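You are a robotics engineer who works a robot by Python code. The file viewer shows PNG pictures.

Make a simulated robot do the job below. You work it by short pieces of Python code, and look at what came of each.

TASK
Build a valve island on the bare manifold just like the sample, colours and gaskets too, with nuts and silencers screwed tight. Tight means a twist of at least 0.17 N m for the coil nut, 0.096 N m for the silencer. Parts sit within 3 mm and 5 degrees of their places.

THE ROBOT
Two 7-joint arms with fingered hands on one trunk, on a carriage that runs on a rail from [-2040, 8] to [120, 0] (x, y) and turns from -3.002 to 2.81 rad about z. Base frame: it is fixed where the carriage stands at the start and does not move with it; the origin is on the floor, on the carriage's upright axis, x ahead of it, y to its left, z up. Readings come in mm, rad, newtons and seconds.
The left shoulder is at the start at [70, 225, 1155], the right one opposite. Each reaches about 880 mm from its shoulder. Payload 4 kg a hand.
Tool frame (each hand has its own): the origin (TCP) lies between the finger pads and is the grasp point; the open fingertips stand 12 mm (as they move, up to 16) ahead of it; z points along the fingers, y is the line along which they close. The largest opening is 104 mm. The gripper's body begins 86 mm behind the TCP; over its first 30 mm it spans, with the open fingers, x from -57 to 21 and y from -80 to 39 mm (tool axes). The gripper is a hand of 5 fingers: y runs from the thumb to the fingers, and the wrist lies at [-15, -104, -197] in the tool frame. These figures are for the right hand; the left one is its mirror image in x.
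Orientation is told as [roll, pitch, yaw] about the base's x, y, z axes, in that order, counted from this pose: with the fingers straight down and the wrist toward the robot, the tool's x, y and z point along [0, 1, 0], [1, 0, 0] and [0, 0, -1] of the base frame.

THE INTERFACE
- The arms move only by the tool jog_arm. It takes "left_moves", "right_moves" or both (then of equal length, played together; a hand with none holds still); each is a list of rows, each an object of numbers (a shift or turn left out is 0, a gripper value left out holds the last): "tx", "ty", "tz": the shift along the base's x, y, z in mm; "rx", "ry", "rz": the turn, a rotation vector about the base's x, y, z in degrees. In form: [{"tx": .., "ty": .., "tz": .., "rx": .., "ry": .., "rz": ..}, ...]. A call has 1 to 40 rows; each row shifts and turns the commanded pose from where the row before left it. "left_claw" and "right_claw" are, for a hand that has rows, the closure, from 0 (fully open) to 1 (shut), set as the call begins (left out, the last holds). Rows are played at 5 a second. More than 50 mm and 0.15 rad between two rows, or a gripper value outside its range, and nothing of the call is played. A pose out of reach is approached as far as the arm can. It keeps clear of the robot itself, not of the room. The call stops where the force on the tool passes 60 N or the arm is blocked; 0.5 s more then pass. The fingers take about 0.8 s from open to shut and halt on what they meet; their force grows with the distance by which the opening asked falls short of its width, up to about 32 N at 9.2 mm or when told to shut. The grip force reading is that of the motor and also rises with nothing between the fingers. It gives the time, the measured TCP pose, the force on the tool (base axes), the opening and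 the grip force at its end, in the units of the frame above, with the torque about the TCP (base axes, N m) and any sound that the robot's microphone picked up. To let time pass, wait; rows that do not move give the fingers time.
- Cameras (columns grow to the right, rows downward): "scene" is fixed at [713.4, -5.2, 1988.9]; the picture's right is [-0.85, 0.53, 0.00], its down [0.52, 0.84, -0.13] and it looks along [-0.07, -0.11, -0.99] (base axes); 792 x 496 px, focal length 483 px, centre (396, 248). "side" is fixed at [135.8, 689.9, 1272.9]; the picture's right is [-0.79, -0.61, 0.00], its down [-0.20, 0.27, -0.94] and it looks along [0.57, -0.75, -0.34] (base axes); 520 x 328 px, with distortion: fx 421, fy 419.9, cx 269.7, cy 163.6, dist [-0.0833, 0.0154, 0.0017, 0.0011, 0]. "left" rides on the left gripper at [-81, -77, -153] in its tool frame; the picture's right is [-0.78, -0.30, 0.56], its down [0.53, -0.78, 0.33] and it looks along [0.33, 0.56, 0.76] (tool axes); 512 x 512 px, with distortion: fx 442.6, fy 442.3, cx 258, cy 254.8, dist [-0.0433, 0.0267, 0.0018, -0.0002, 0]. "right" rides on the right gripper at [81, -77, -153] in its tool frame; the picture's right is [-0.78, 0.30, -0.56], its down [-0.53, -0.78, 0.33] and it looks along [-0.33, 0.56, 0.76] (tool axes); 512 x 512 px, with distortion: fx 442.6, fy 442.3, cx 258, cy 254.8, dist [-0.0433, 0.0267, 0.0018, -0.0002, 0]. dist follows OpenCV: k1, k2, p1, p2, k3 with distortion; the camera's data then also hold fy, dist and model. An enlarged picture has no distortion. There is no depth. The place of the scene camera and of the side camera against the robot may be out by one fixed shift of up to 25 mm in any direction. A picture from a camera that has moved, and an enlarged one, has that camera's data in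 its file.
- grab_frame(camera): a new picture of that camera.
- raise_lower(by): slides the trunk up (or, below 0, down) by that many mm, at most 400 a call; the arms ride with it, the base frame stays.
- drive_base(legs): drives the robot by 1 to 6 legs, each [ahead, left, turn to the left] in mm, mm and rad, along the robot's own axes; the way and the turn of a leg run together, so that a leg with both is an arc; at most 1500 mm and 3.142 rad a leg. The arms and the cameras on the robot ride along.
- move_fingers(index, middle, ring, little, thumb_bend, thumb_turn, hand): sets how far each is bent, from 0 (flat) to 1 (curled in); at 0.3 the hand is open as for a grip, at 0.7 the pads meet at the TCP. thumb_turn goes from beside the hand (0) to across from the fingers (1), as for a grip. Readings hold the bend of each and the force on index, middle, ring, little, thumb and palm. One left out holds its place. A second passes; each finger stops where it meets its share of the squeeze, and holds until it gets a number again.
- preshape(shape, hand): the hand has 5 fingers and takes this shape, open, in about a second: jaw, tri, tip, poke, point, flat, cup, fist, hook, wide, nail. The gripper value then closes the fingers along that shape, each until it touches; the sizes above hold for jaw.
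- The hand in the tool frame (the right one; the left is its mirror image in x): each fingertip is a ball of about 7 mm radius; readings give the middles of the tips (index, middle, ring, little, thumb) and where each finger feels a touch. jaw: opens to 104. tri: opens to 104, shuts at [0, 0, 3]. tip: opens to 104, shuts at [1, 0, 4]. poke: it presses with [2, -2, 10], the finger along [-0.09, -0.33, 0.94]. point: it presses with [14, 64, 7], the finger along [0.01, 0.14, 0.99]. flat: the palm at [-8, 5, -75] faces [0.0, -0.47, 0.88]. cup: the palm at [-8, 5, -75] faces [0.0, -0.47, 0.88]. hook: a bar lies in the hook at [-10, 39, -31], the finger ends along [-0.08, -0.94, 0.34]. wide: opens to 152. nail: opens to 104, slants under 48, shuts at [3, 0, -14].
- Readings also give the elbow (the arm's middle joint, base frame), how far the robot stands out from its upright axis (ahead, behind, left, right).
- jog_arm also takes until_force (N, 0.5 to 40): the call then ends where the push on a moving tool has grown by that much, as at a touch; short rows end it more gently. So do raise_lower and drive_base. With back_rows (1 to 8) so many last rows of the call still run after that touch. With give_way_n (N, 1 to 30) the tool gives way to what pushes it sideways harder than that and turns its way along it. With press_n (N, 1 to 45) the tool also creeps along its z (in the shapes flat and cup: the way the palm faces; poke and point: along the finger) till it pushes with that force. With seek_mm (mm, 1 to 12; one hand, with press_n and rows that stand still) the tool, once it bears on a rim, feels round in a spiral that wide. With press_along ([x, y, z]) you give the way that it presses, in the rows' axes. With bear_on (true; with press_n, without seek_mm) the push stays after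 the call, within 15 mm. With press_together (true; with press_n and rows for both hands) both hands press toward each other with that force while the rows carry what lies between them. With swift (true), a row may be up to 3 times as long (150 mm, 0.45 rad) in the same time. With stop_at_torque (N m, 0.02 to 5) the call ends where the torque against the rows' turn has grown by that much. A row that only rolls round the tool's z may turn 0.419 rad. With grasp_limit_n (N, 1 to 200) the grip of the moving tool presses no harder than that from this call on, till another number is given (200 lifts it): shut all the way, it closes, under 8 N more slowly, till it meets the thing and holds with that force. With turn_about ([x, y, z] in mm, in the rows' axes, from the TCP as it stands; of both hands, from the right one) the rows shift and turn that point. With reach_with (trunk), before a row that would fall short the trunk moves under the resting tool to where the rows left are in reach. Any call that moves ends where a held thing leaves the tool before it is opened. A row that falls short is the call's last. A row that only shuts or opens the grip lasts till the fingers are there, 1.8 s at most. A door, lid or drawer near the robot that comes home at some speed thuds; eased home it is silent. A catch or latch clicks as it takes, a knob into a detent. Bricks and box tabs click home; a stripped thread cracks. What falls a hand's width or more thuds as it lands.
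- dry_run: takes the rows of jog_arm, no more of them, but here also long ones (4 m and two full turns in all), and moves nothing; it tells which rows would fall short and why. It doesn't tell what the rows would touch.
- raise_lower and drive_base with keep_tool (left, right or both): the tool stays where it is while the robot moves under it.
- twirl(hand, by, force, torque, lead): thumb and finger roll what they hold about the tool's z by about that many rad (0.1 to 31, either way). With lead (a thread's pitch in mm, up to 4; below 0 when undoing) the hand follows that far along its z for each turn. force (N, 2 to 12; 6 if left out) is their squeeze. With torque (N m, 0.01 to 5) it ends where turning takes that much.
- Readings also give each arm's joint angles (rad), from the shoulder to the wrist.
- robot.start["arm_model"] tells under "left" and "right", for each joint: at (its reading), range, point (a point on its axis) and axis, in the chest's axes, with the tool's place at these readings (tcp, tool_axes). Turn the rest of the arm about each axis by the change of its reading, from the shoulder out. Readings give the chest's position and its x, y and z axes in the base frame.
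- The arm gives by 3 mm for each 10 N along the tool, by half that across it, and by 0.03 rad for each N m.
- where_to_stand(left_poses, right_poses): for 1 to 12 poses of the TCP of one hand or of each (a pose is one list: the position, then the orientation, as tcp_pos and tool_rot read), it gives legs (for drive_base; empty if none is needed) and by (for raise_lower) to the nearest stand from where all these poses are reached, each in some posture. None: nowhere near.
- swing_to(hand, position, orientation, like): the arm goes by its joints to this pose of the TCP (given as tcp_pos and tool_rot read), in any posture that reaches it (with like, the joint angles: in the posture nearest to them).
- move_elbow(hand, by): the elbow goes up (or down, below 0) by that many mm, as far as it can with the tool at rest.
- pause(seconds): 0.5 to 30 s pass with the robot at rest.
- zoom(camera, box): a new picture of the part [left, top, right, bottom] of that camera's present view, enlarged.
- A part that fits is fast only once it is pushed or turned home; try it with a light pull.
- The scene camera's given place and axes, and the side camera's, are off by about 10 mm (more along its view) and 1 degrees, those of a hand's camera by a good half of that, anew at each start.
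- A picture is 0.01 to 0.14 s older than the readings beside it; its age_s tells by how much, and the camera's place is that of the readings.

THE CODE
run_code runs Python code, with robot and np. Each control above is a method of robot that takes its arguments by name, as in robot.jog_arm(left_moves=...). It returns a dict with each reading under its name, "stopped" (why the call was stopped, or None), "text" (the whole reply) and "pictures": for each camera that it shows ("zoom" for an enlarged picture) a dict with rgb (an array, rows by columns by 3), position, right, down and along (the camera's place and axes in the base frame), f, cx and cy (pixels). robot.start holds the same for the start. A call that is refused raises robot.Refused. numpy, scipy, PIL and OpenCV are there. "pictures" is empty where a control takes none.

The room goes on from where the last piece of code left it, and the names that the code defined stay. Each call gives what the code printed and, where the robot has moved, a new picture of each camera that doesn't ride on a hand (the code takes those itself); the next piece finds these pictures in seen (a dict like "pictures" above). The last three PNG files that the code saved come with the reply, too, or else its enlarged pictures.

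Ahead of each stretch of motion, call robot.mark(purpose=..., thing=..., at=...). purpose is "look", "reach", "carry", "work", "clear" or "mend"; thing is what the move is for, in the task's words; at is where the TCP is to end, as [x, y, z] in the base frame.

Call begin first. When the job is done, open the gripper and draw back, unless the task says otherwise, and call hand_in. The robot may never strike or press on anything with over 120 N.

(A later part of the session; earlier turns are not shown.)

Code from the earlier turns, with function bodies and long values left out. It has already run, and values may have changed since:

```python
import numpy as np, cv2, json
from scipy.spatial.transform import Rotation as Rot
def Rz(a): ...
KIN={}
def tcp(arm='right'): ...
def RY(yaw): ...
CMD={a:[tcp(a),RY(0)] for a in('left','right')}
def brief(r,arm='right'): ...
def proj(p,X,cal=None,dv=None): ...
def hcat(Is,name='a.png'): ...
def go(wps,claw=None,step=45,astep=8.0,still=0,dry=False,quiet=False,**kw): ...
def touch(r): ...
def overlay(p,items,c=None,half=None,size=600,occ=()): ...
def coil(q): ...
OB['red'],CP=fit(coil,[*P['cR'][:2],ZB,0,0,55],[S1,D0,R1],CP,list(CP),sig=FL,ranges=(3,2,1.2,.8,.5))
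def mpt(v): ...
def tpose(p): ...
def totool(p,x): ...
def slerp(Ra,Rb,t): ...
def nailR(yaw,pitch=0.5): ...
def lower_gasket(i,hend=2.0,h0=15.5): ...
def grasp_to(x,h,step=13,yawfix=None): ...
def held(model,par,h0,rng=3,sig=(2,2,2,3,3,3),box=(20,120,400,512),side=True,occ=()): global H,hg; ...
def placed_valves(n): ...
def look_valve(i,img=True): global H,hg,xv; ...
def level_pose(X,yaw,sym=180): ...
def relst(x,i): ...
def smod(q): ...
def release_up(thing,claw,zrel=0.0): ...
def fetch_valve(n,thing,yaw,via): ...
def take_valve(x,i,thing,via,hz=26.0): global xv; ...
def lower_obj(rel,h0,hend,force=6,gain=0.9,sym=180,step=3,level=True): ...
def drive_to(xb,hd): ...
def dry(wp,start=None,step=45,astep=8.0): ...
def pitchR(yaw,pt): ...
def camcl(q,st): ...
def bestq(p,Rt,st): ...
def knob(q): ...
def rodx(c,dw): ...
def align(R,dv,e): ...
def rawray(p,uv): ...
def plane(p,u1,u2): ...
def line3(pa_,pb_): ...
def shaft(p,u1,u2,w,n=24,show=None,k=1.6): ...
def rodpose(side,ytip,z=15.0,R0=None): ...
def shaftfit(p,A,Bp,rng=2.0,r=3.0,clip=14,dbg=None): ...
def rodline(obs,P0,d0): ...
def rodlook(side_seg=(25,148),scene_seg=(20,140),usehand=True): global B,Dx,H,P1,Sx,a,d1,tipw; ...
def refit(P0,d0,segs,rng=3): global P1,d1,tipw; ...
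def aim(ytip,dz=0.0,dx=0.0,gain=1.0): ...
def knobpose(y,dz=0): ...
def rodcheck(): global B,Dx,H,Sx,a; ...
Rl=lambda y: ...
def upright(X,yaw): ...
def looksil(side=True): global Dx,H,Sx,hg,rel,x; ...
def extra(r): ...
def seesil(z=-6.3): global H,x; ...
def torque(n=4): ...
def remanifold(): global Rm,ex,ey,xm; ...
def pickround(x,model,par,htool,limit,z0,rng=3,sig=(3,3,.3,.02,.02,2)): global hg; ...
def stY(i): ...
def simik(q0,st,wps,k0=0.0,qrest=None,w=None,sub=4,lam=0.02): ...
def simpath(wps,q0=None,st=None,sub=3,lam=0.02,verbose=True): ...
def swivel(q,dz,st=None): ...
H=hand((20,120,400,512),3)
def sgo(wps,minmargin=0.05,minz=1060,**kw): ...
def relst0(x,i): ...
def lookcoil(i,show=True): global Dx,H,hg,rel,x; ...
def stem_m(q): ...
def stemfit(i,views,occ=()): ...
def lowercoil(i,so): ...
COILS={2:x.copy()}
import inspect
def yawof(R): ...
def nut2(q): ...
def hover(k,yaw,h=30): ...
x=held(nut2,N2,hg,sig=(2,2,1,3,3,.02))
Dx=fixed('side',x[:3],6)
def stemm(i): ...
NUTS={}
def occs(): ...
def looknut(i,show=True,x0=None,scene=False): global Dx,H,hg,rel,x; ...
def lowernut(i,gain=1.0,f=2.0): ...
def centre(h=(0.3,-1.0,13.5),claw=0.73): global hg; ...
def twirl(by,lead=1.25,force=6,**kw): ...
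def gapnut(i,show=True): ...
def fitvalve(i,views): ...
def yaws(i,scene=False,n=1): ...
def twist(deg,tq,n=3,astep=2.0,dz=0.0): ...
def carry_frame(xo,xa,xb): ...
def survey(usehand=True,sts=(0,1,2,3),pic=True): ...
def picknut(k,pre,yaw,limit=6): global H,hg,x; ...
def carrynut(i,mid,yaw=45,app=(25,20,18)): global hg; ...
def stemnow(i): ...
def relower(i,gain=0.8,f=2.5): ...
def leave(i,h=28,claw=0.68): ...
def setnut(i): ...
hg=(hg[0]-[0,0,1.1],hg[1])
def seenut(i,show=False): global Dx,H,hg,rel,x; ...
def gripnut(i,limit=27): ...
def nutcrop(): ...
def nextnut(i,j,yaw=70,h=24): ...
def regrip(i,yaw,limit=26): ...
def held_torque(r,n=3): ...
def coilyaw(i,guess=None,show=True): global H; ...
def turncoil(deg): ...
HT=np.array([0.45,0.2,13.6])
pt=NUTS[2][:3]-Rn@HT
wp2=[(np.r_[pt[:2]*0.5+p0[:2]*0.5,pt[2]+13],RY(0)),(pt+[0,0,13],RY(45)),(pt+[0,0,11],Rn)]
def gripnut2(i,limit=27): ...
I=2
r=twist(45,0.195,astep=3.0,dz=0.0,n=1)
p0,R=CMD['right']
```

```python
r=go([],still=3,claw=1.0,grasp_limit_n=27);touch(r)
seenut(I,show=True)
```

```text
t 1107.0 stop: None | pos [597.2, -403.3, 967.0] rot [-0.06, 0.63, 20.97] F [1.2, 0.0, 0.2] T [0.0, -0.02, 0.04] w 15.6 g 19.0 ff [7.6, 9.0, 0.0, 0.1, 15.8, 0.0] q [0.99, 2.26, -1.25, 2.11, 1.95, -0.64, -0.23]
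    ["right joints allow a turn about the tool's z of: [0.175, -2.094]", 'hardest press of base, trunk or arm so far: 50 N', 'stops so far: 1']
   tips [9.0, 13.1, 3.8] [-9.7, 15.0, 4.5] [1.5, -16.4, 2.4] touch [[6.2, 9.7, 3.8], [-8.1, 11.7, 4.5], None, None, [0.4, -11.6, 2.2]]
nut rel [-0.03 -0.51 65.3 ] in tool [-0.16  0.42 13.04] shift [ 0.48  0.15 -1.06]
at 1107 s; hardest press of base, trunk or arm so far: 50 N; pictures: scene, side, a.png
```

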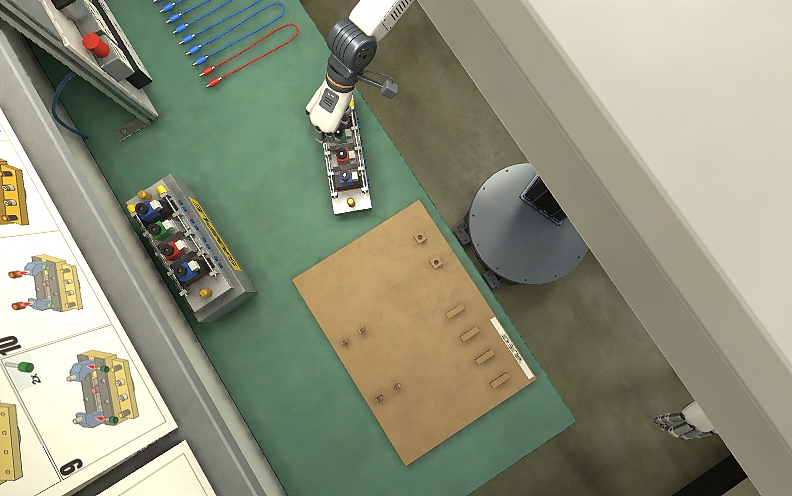

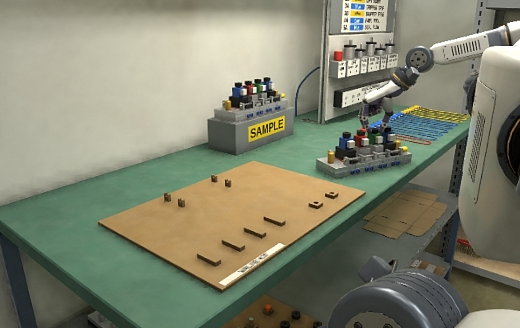

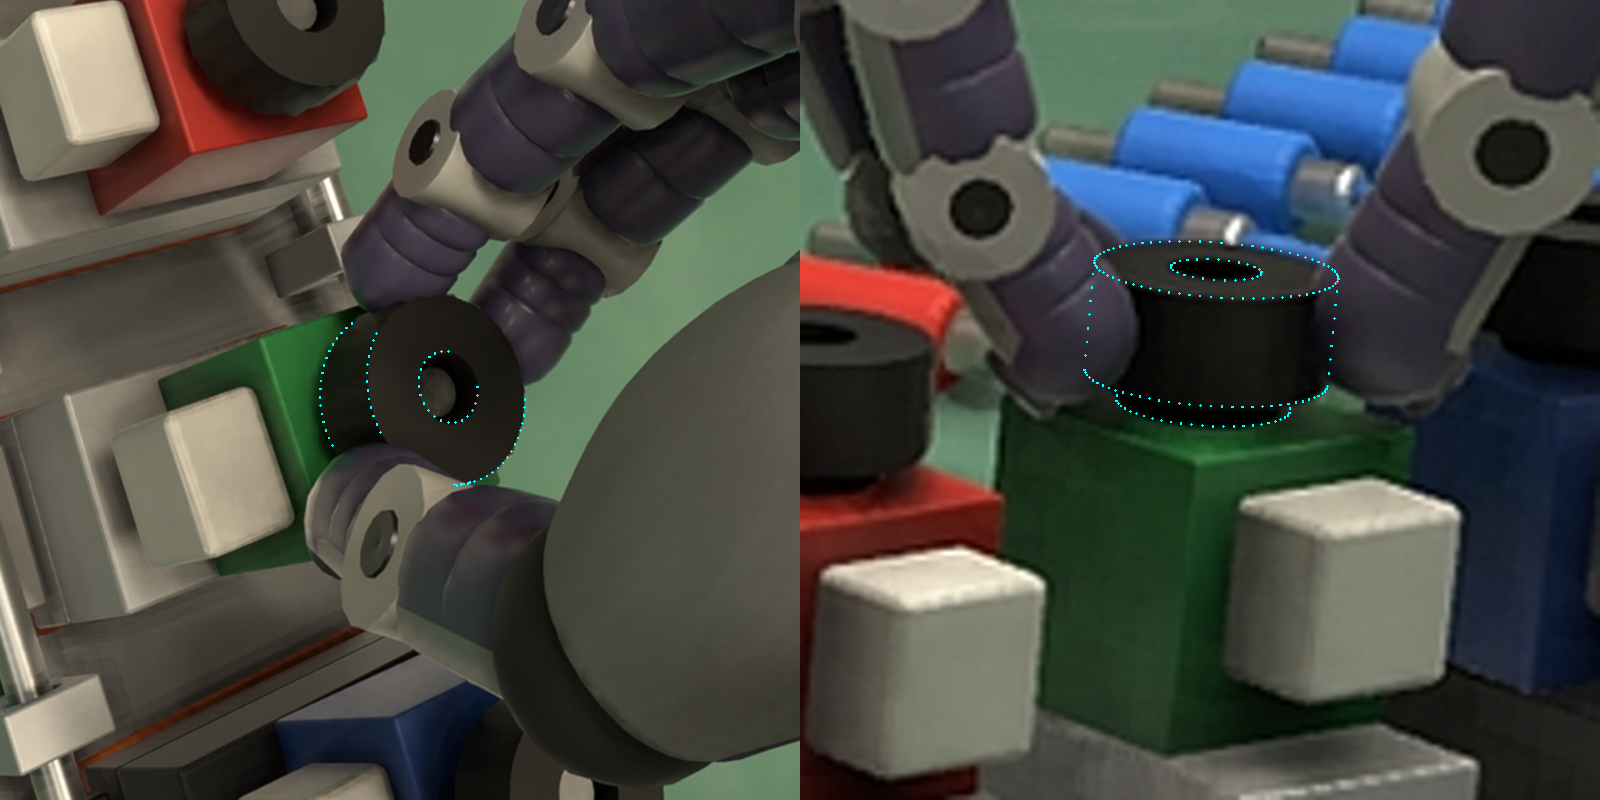

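```python
c0=nutcrop()
r=twist(57,0.175,astep=3.0,dz=0.3,n=0)
cy=coilyaw(I,(-4,-1,2),show=False);c1=nutcrop()
hcat([c0,c1,overlay(Dx,[(coil(CP),COILS[I])],c=proj(Dx,x[:3])[0],half=80,size=600)],'a.png')
```

```text
t 1111.9 stop: None | pos [597.8, -403.4, 967.0] rot [-0.11, 0.46, -35.7] F [0.8, 0.4, 0.3] T [-0.01, -0.02, 0.17] w 14.8 g 26.6 ff [14.9, 12.1, 0.1, 0.1, 25.0, 0.0] q [0.66, 2.25, -0.97, 2.34, 1.12, -0.95, 1.56]
    ["right joints allow a turn about the tool's z of: [1.745, -0.524]", 'hardest press of base, trunk or arm so far: 50 N', 'stops so far: 1']
   tips [7.6, 12.6, 2.9] [-12.1, 13.5, 3.7] [-2.8, -15.5, 2.0] touch [[4.7, 10.4, 3.1], [-9.7, 11.5, 4.5], None, None, [-2.1, -10.9, 1.5]]
nut rel [-0.22 -1.03 65.24] in tool [-0.27  0.94 13.95] shift [-1.07  0.57  0.17]
coil yaws [-2.5 -0.9  1. ] -> [-1.14 -1.33 35.78  1.85  0.18 -0.95]
at 1112 s; hardest press of base, trunk or arm so far: 50 N; pictures: scene, side, a.png
```

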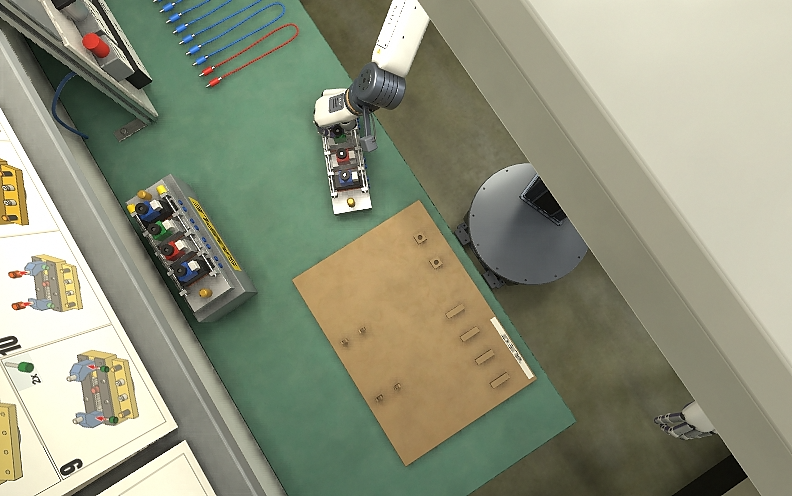

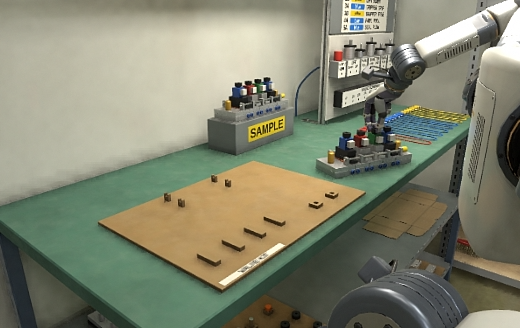

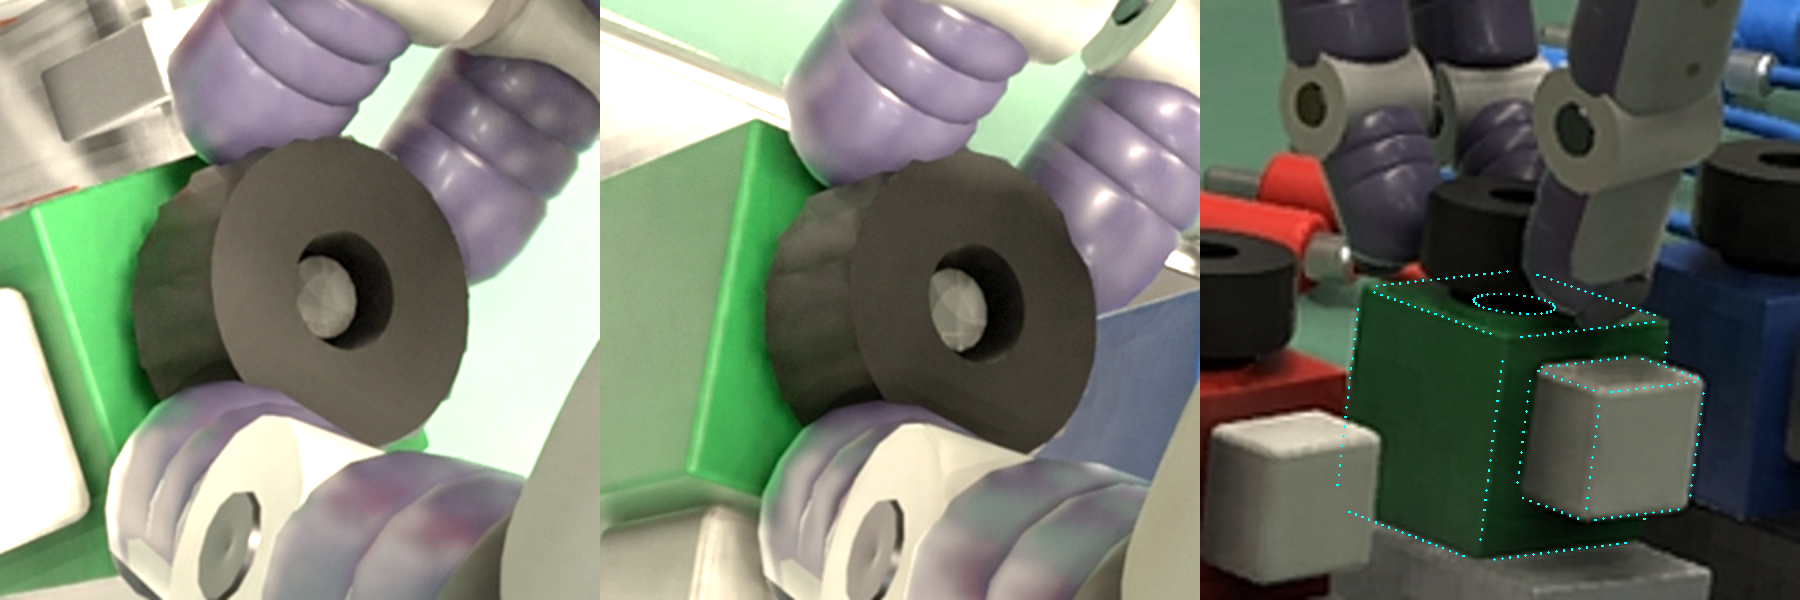

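```python
r=twist(12,0.04,astep=2.0,dz=0.3,n=2)
if not r['stopped']: held_torque(r,2)
cy=coilyaw(I,(-3,-1,1),show=False);c2=nutcrop()
hcat([c1,c2,overlay(Dx,[(coil(CP),COILS[I])],c=proj(Dx,x[:3])[0],half=80,size=600)],'a.png')
```

```text
t 1114.1 stop: None | pos [597.5, -403.3, 968.5] rot [0.11, 0.57, -48.07] F [2.1, 0.7, -1.0] T [-0.03, -0.08, 0.19] w 13.3 g 27.1 ff [15.9, 12.1, 0.0, 0.0, 24.4, 0.0] q [0.61, 2.2, -0.89, 2.34, 1.14, -1.14, 1.76]
    ["right joints allow a turn about the tool's z of: [1.571, -0.698]", 'hardest press of base, trunk or arm so far: 50 N', 'stops so far: 1']
   tips [9.2, 13.3, 4.3] [-12.5, 13.3, 3.1] [-2.2, -15.3, 1.9] touch [[7.0, 10.3, 4.3], [-10.0, 10.4, 3.1], None, None, [-2.2, -11.2, 2.7]]
[0.19, 0.18, 0.17] mean 0.180
nut rel [-2.17  1.64 66.67] in tool [ 1.92 -1.15 12.92] shift [-1.28  0.57  0.95]
coil yaws [-1.3 -1.2 -1.1] -> [-2.06 -0.53 36.06  2.82 -0.92 -1.18]
at 1115 s; hardest press of base, trunk or arm so far: 50 N; pictures: scene, side, a.png
```

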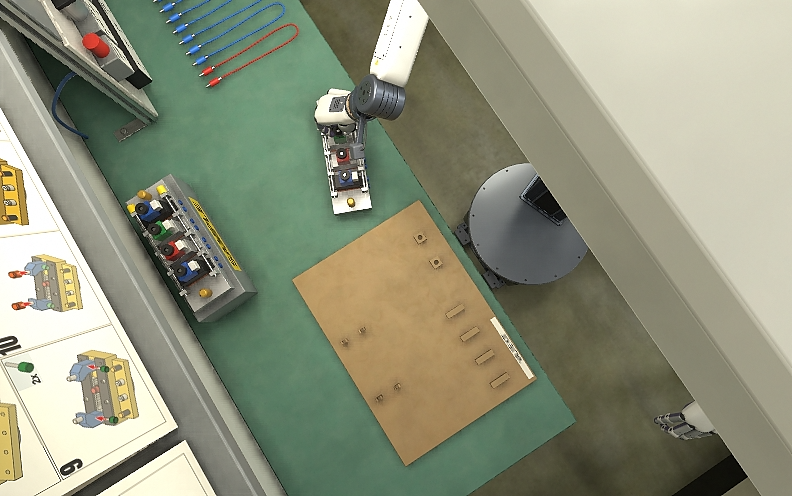

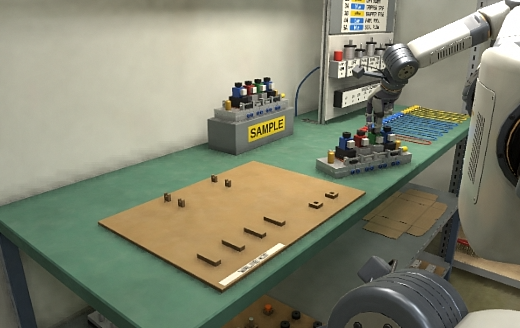

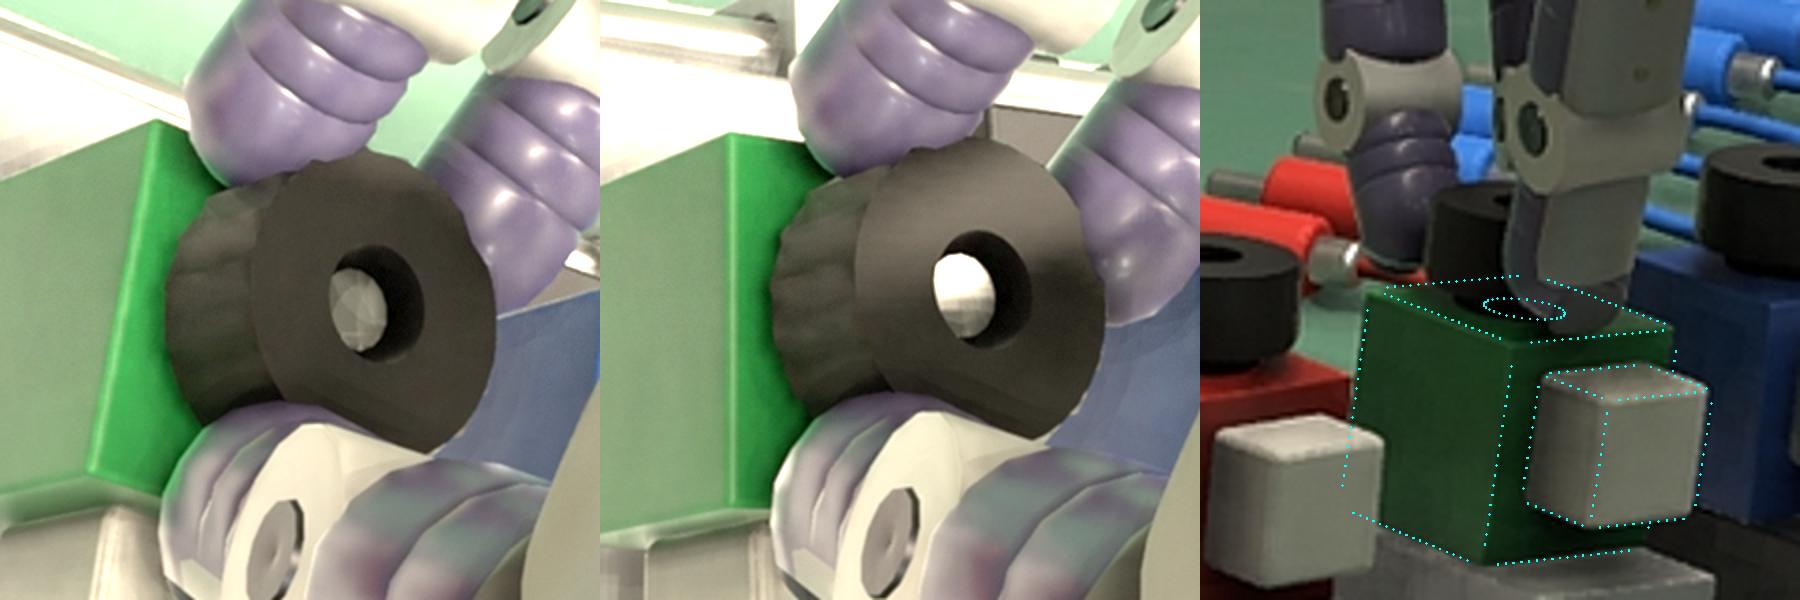

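```python
r=go([],still=2,claw=0.72,grasp_limit_n=200,quiet=True)
NUTS[2]=np.r_[mpt((-0.3,stY(2),65)),0,0,0]
seenut(2)
def regrip(i,yaw,limit=27):
    p0,R=CMD['right'];Rn=RY(yaw);c=p0+R@hg[0];pt=c-Rn@HT
    r=sgo([((p0+pt)/2+[0,0,1.5],RY((yaw+yawof(R))/2)),(pt+[0,0,0.5],Rn)],astep=8,until_force=4,quiet=True)
    if r['stopped']: brief(r);return r
    seenut(i);p0,R=CMD['right'];d=R@(hg[0]-HT)
    if np.abs(d).max()>0.9: r=go([(p0+d*0.7,R)],quiet=True);seenut(i)
    r=go([],still=4,claw=1.0,grasp_limit_n=limit);touch(r);coilyaw(i,(-3,-1,1));return r
r=regrip(2,8)
```

```text
nut rel [-1.43 -0.3  65.35] in tool [ 1.18  1.24 16.23] shift [-1.78  1.11  1.71]
margin 0.17 (j4 row 1/8) end [ 0.74  2.33 -1.18  2.18  1.77 -0.43  0.19] elbow end [ 218. -480. 1312.] z min 1308 max 1332 cam 109.0 err 0.2
   elbow [220.2, -476.8, 1313.5] dq 0.02
nut rel [-0.51  0.41 65.23] in tool [ 2.53 -0.62 11.68] shift [ 0.94 -1.23  0.19]
nut rel [-0.51  0.38 65.22] in tool [ 0.87  0.03 12.53] shift [ 0.89 -0.48 -0.03]
t 1122.1 stop: None | pos [598.4, -402.8, 967.4] rot [-0.11, 0.86, 7.68] F [0.9, -0.6, -0.6] T [-0.01, -0.03, -0.02] w 16.5 g 18.1 ff [8.5, 8.2, 0.0, 0.1, 16.4, 0.1] q [0.72, 2.33, -1.15, 2.18, 1.77, -0.44, 0.21]
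    ["right joints allow a turn about the tool's z of: [0.0, -2.269]", 'hardest press of base, trunk or arm so far: 50 N', 'stops so far: 1']
   tips [8.3, 13.7, 3.4] [-10.1, 13.8, 4.2] [0.3, -15.5, 3.0] touch [[7.7, 10.2, 3.0], [-6.7, 9.9, 3.9], None, None, [-0.5, -12.2, 2.1]]
nut rel [-0.6   0.15 65.12] in tool [ 0.6  -0.19 12.38] shift [ 0.36 -0.51  0.12]
coil yaws [-0.4 -0.3 -0.4] -> [-0.72 -0.42 35.2  -0.31 -1.14 -0.36]
at 1122 s; hardest press of base, trunk or arm so far: 50 N; pictures: scene, side, a.png
```

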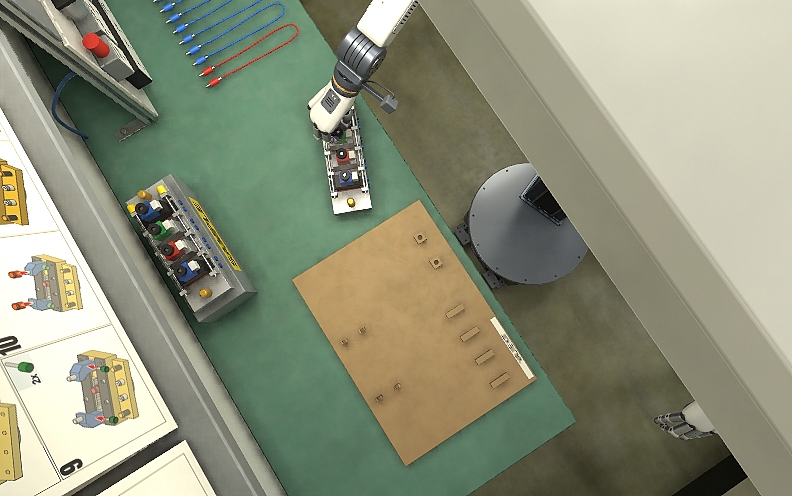

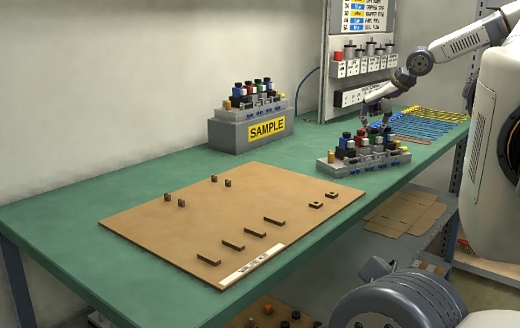

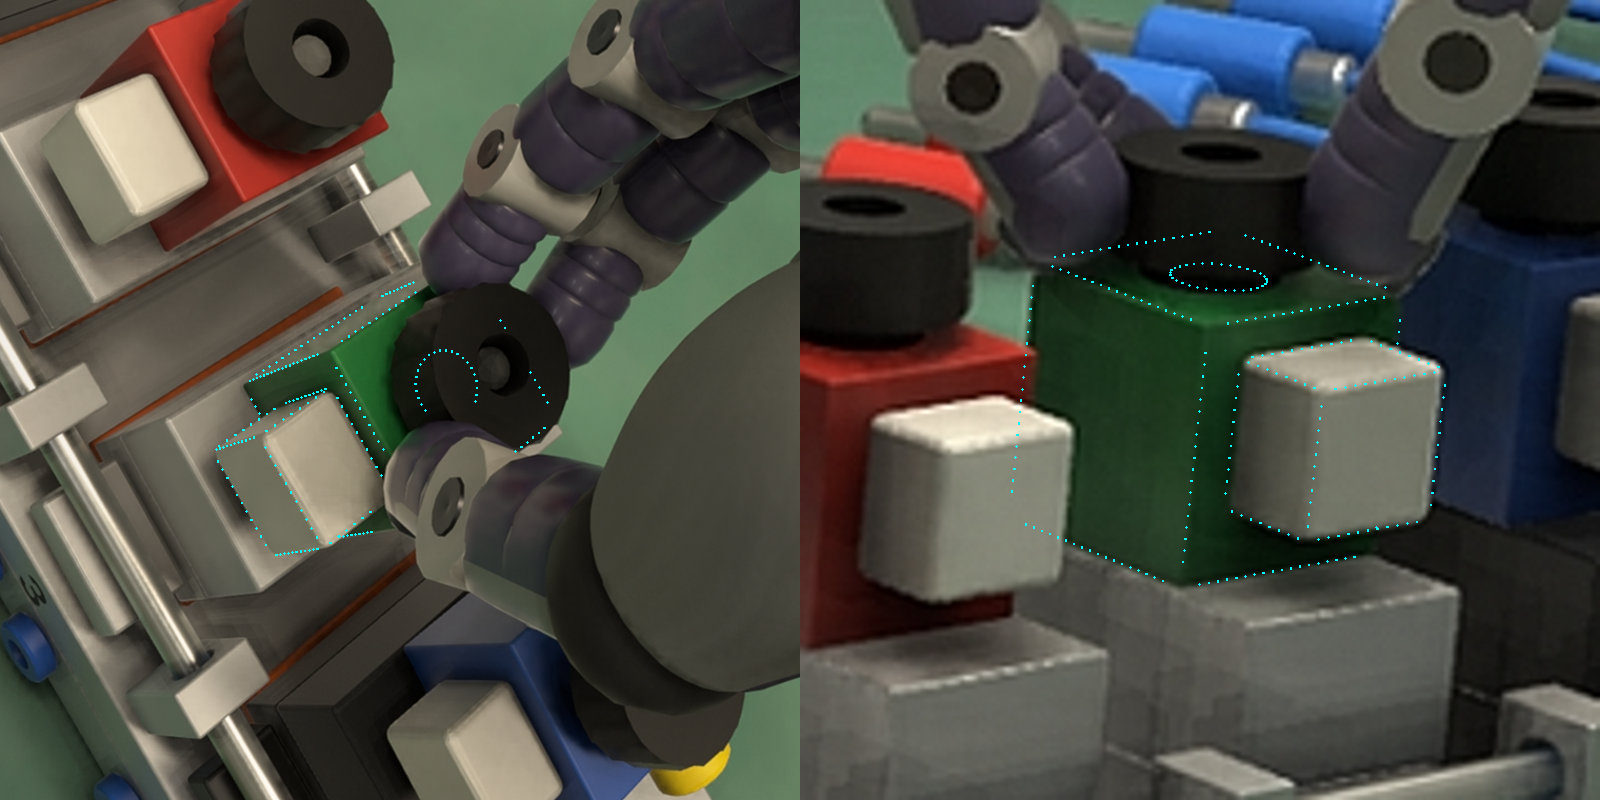

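```python
p0,R=CMD['right'];t=go([(p0,Rz(np.radians(-39))@R)],astep=3,dry=True)
c0=nutcrop()
r=twist(39,0.215,astep=3.0,dz=0.5,n=2)
if not r['stopped']: held_torque(r,2)
cy=coilyaw(I,(-3,-1,1),show=False);c1=nutcrop()
hcat([c0,c1,overlay(Dx,[(coil(CP),COILS[I])],c=proj(Dx,x[:3])[0],half=80,size=600)],'a.png')
```

```text
13 every row is in reach

t 1125.8 stop: stopped in row 11 (right hand): the torque grew by the amount asked; the commanded pose is now the measured one | pos [598.6, -402.7, 967.3] rot [0.0, 0.34, -22.75] F [-0.7, -1.2, -0.1] T [0.0, 0.0, 0.2] w 15.2 g 26.9 ff [16.9, 11.2, 0.0, 0.1, 26.1, 0.0] q [0.62, 2.33, -1.03, 2.32, 1.14, -0.69, 1.33]
    ["right joints allow a turn about the tool's z of: [2.793, -0.349]", 'hardest press of base, trunk or arm so far: 50 N', 'stops so far: 1', 'stopped in row 11 (right hand): the torque grew by the amount asked; the commanded pose is now the measured one']
   tips [10.0, 15.4, 3.4] [-9.8, 12.4, 3.7] [-1.8, -16.2, 2.6] touch [[6.6, 11.0, 3.4], [-6.9, 7.7, 3.0], None, None, [-0.8, -10.9, 1.9]]
   torque [0.2, 0.16, 0.19] mean 0.183 [-0.86, -0.94, 0.01]
    ['hardest press of base, trunk or arm so far: 50 N', 'stops so far: 1']
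nut rel [-0.17  2.24 65.47] in tool [ 2.51  0.11 12.02] shift [-0.1   0.91 -0.41]
coil yaws [-0.5 -0.3 -0.3] -> [-0.69  1.37 35.39  0.68 -0.66 -0.3 ]
at 1127 s; hardest press of base, trunk or arm so far: 50 N; pictures: scene, side, a.png
```

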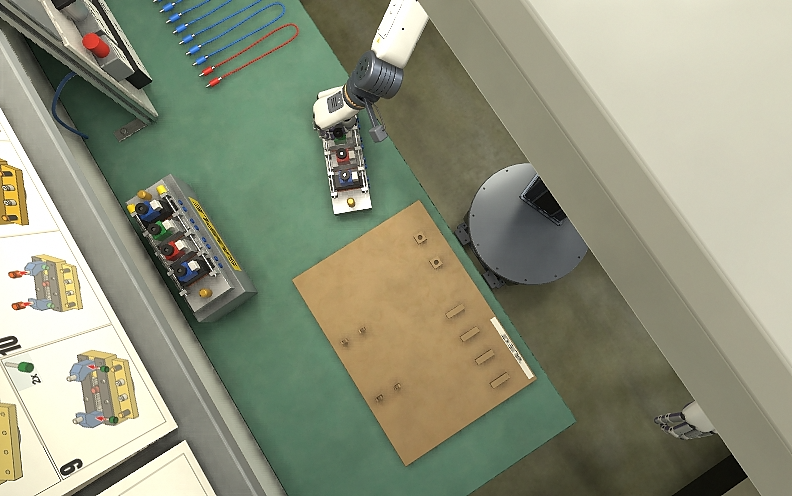

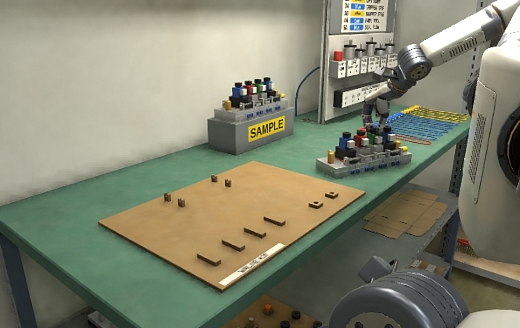

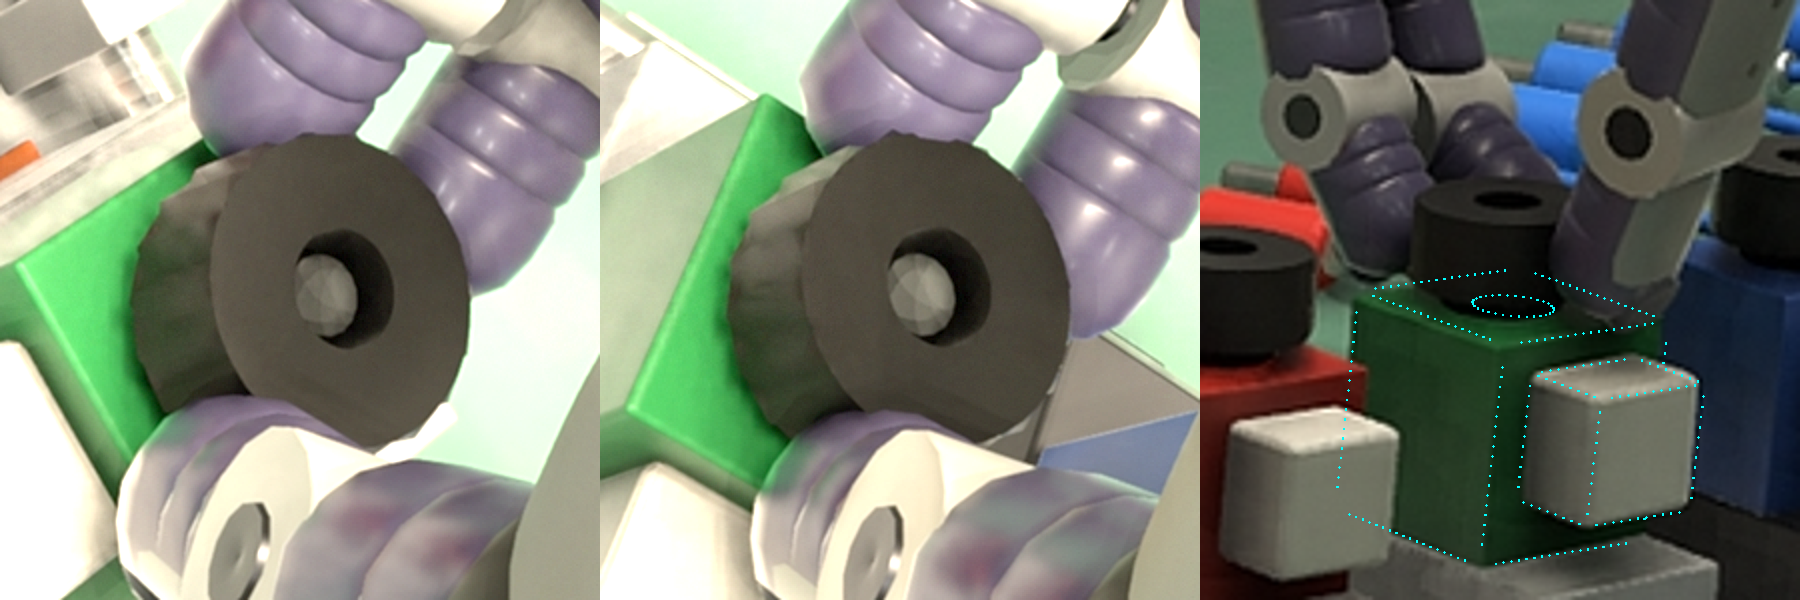

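```python
def RT(yaw,th=-4.0): return RY(yaw)@Rot.from_euler('x',th,degrees=True).as_matrix()
HP=np.array([0.45,0.2,3.2])
def pinch_err(hz=9.3):
    """world shift that brings the pinch centre hz above the seen nut's foot"""
    p0,R=CMD['right'];a,B=tpose(H)
    return x[:3]+[0,0,hz]-(a+B@HP)
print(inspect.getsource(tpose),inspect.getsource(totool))
print((RT(-8)@[0,-16,2.5])[2],(RT(-8)@[9,14,3.7])[2])
p0,R=CMD['right']
m,q1,E=simpath([(p0,RT(-6))]);simpath([(p0,RT(-44))],q1)
print(pinch_err())
```

```text
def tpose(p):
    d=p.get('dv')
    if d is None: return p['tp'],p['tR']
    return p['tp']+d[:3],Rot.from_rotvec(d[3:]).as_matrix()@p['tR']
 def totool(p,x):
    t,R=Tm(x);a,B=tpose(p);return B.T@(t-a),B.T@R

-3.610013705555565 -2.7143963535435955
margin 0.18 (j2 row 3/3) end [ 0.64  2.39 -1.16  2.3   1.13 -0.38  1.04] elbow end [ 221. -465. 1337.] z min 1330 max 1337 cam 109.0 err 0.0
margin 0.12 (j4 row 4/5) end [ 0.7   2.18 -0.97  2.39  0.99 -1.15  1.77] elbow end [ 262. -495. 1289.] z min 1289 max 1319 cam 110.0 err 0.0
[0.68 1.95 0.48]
at 1127 s; hardest press of base, trunk or arm so far: 50 N; pictures: none, as the robot has not moved
```

```python
def tiltgrip(i,yaw,limit=31,first=True):
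    seenut(i);p0,R=CMD['right'];a,B=tpose(H);Rn=RT(yaw)
    pt=x[:3]+[0,0,9.8]-Rn@HP+(p0-a)*0.7
    r=sgo([((p0+pt)/2+[0,0,0.8],slerp(R,Rn,0.5)),(pt,Rn)],astep=6,step=5,until_force=4,quiet=True)
    if r is None or r['stopped']: brief(r);return r
    seenut(i);d=pinch_err();print('err',d)
    if np.abs(d).max()>0.9:
        p0,R=CMD['right'];r=go([(p0+d*0.7,R)],quiet=True);seenut(i);print('err',pinch_err())
    r=go([],still=4,claw=1.0,grasp_limit_n=limit);touch(r);coilyaw(i,(-3,-1,1));print('err',pinch_err());return r
r=go([],still=2,claw=0.72,grasp_limit_n=200,quiet=True)
r=tiltgrip(2,-9)
```

```text
nut rel [-0.44  0.25 65.26] in tool [ 0.08 -0.22 12.25] shift [-0.58  0.04  0.68]
margin 0.19 (j2 row 2/2) end [ 0.67  2.38 -1.15  2.32  1.08 -0.44  1.13] elbow end [ 219. -468. 1332.] z min 1330 max 1332 cam 109.0 err 0.0
   elbow [221.4, -468.4, 1330.8] dq 0.01
nut rel [-0.37  0.18 65.21] in tool [ 0.02 -0.56 13.36] shift [-0.04 -0.3   0.08]
err [-0.16 -0.43 -0.89]
t 1131.2 stop: None | pos [598.1, -402.4, 967.7] rot [-0.06, -3.84, -9.28] F [-0.5, 0.7, 0.6] T [-0.03, 0.01, 0.05] w 15.2 g 21.8 ff [8.6, 9.2, 0.0, 0.1, 19.9, 0.0] q [0.66, 2.38, -1.14, 2.32, 1.09, -0.45, 1.13]
    ["right joints allow a turn about the tool's z of: [2.094, -6.283]", 'hardest press of base, trunk or arm so far: 50 N', 'stops so far: 1']
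   tips [8.9, 14.1, 3.4] [-9.8, 14.8, 4.3] [1.5, -14.6, 2.8] touch [[5.3, 9.5, 3.3], [-6.9, 10.4, 2.7], None, None, [-0.5, -9.6, 3.0]]
nut rel [ 0.12  0.11 65.18] in tool [-0.65  0.03 13.33] shift [ 0.02 -0.03  0.15]
coil yaws [-0.6 -0.6 -0.6] -> [-0.33 -0.76 35.12 -0.49 -0.55 -0.61]
err [ 0.32 -1.17 -0.81]
at 1131 s; hardest press of base, trunk or arm so far: 50 N; pictures: scene, side, a.png
```

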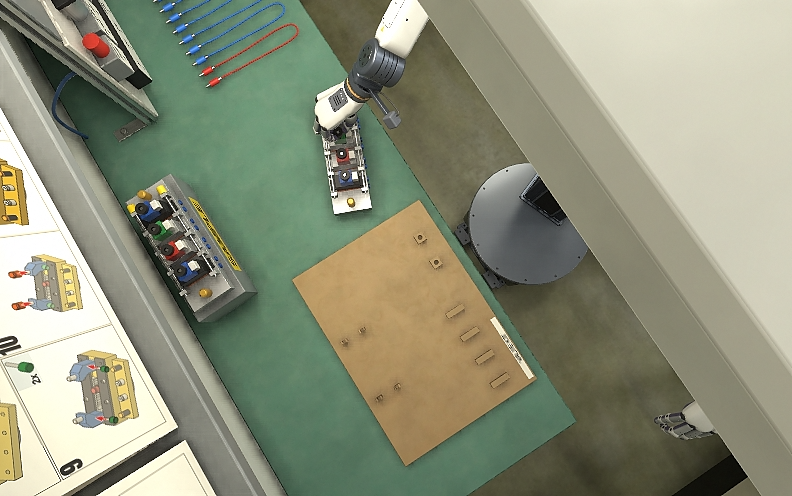

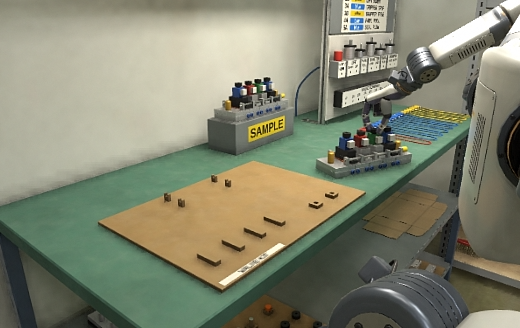

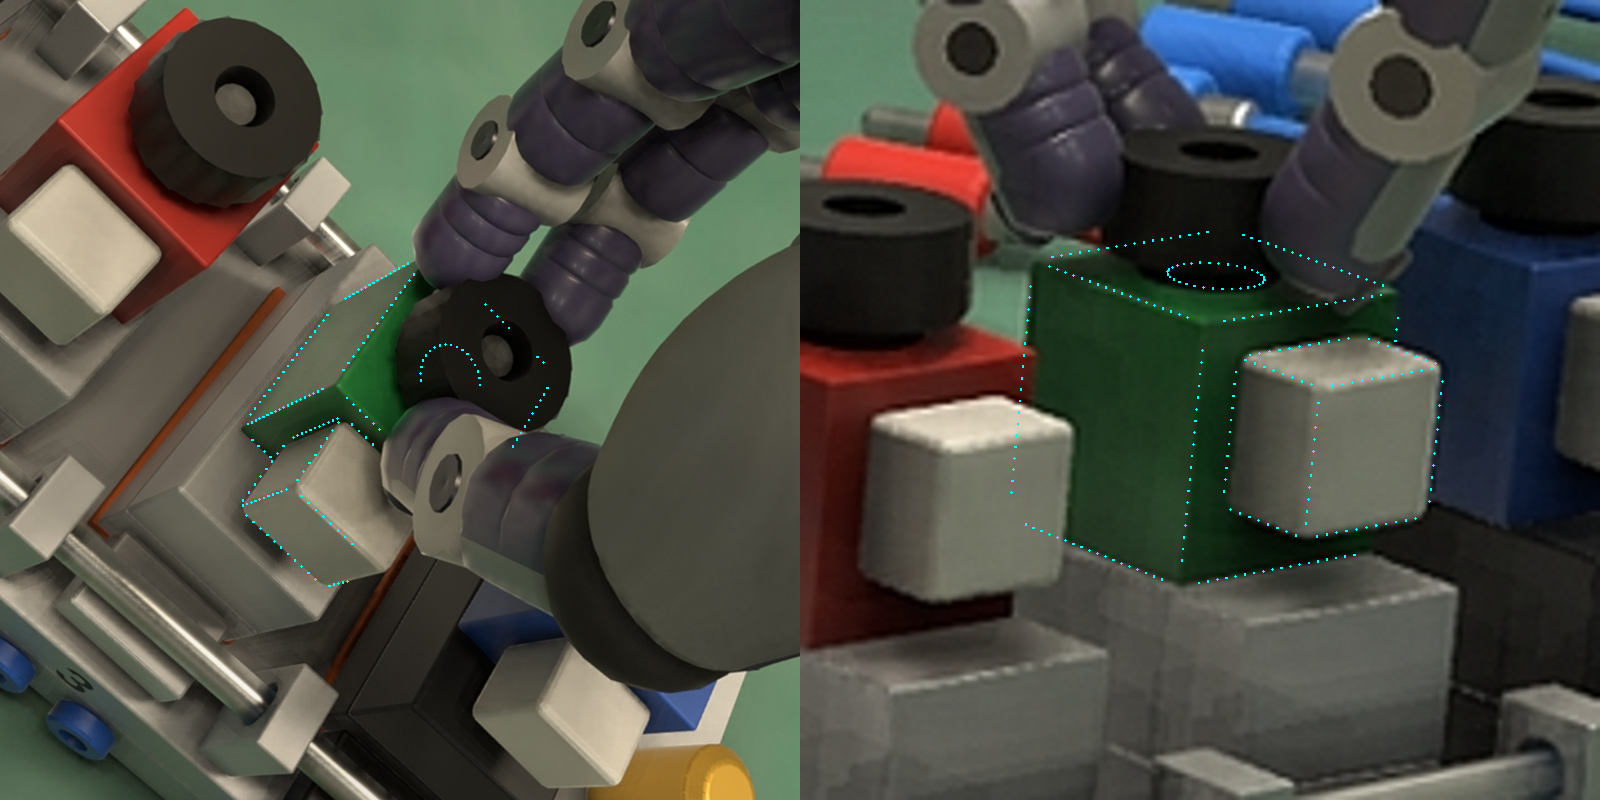

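```python
p0,R=CMD['right'];d=pinch_err(8.2)
r=go([(p0,R),(p0+d*[.5,.5,0.95],R)],claw=0.76,quiet=True)
seenut(2);print(pinch_err(8.2))
r=go([],still=4,claw=1.0,grasp_limit_n=31);touch(r);coilyaw(2,(-3,-1,1));print('err',pinch_err(8.2))
```

```text
nut rel [-0.09  0.31 65.25] in tool [ 1.17 -0.78 10.77] shift [-0.37 -0.15 -0.9 ]
[-0.36  0.79  0.58]
t 1134.2 stop: None | pos [598.6, -402.4, 964.6] rot [0.0, -3.78, -9.17] F [-1.1, 1.4, 0.0] T [0.02, -0.03, 0.04] w 13.7 g 30.8 ff [15.2, 14.2, 0.1, 0.0, 27.3, 0.0] q [0.67, 2.37, -1.15, 2.31, 1.08, -0.45, 1.13]
    ["right joints allow a turn about the tool's z of: [2.094, -6.283]", 'hardest press of base, trunk or arm so far: 50 N', 'stops so far: 1']
   tips [7.6, 14.3, 4.9] [-10.1, 13.5, 3.6] [-1.2, -15.0, 2.0] touch [[4.1, 10.7, 4.3], [-8.2, 9.2, 2.8], None, None, [0.1, -12.1, 2.9]]
nut rel [ 0.51 -0.08 65.23] in tool [-0.2   0.02 10.94] shift [-0.8   0.33 -0.21]
coil yaws [-0.9 -0.9 -0.9] -> [ 0.23 -0.8  35.28 -0.4  -1.07 -0.93]
err [ 0.24 -0.7   0.46]
at 1134 s; hardest press of base, trunk or arm so far: 50 N; pictures: scene, side, a.png
```

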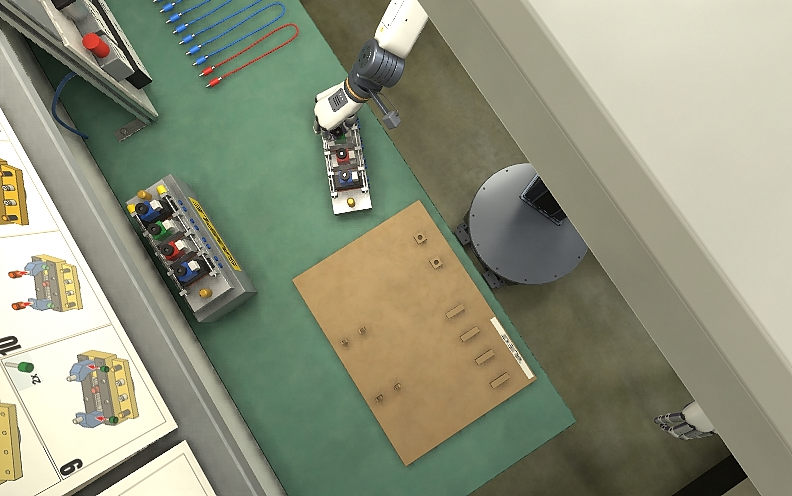

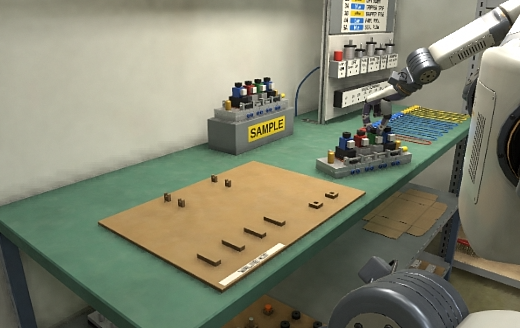

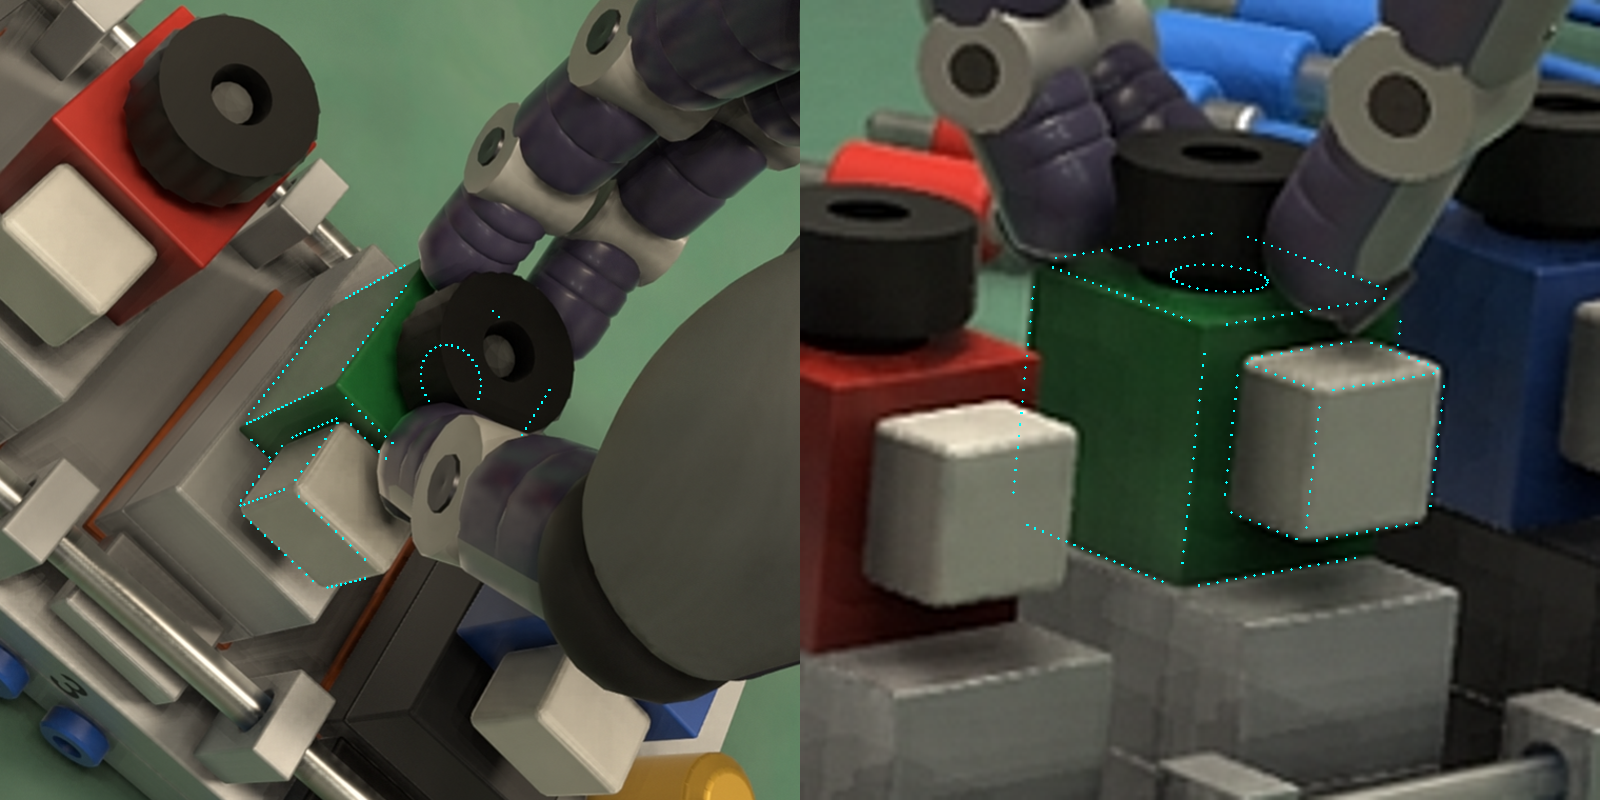

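```python
c0=nutcrop()
r=twist(33,0.215,astep=3.0,dz=0.3,n=2)
if not r['stopped']: held_torque(r,2)
cy=coilyaw(I,(-3,-1,1),show=False);c1=nutcrop()
hcat([c0,c1,overlay(Dx,[(coil(CP),COILS[I])],c=proj(Dx,x[:3])[0],half=80,size=600)],'a.png')
```

```text
t 1137.6 stop: stopped in row 11 (right hand): the torque grew by the amount asked; the commanded pose is now the measured one | pos [593.0, -406.1, 965.8] rot [-0.23, -4.01, -42.06] F [-8.4, -0.3, 1.2] T [-0.03, -0.06, 0.1] w 11.4 g 31.0 ff [21.8, 0.0, 0.0, 0.1, 25.4, 0.0] q [0.7, 2.21, -1.0, 2.4, 0.97, -1.1, 1.75]
    ["right joints allow a turn about the tool's z of: [1.571, -0.698]", 'hardest press of base, trunk or arm so far: 50 N', 'stops so far: 1', 'stopped in row 11 (right hand): the torque grew by the amount asked; the commanded pose is now the measured one']
   tips [7.2, 17.3, 3.4] [-9.1, 0.6, -1.9] [3.6, -13.4, 1.9] touch [[7.6, 14.8, 6.4], None, None, None, [6.4, -8.9, 2.1]]
   torque [0.1, -0.11, -0.15] mean -0.053 [-8.87, -2.15, 0.71]
    ['hardest press of base, trunk or arm so far: 50 N', 'stops so far: 1']
nut rel [-1.41 -1.71 64.52] in tool [ 4.53  0.75 12.1 ] shift [-0.48  0.67 -0.31]
coil yaws [ 0.7  1.7 12.2] -> [-0.26  3.24 36.48 -2.31 -0.19  1.71]
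at 1139 s; hardest press of base, trunk or arm so far: 50 N; pictures: scene, side, a.png
```

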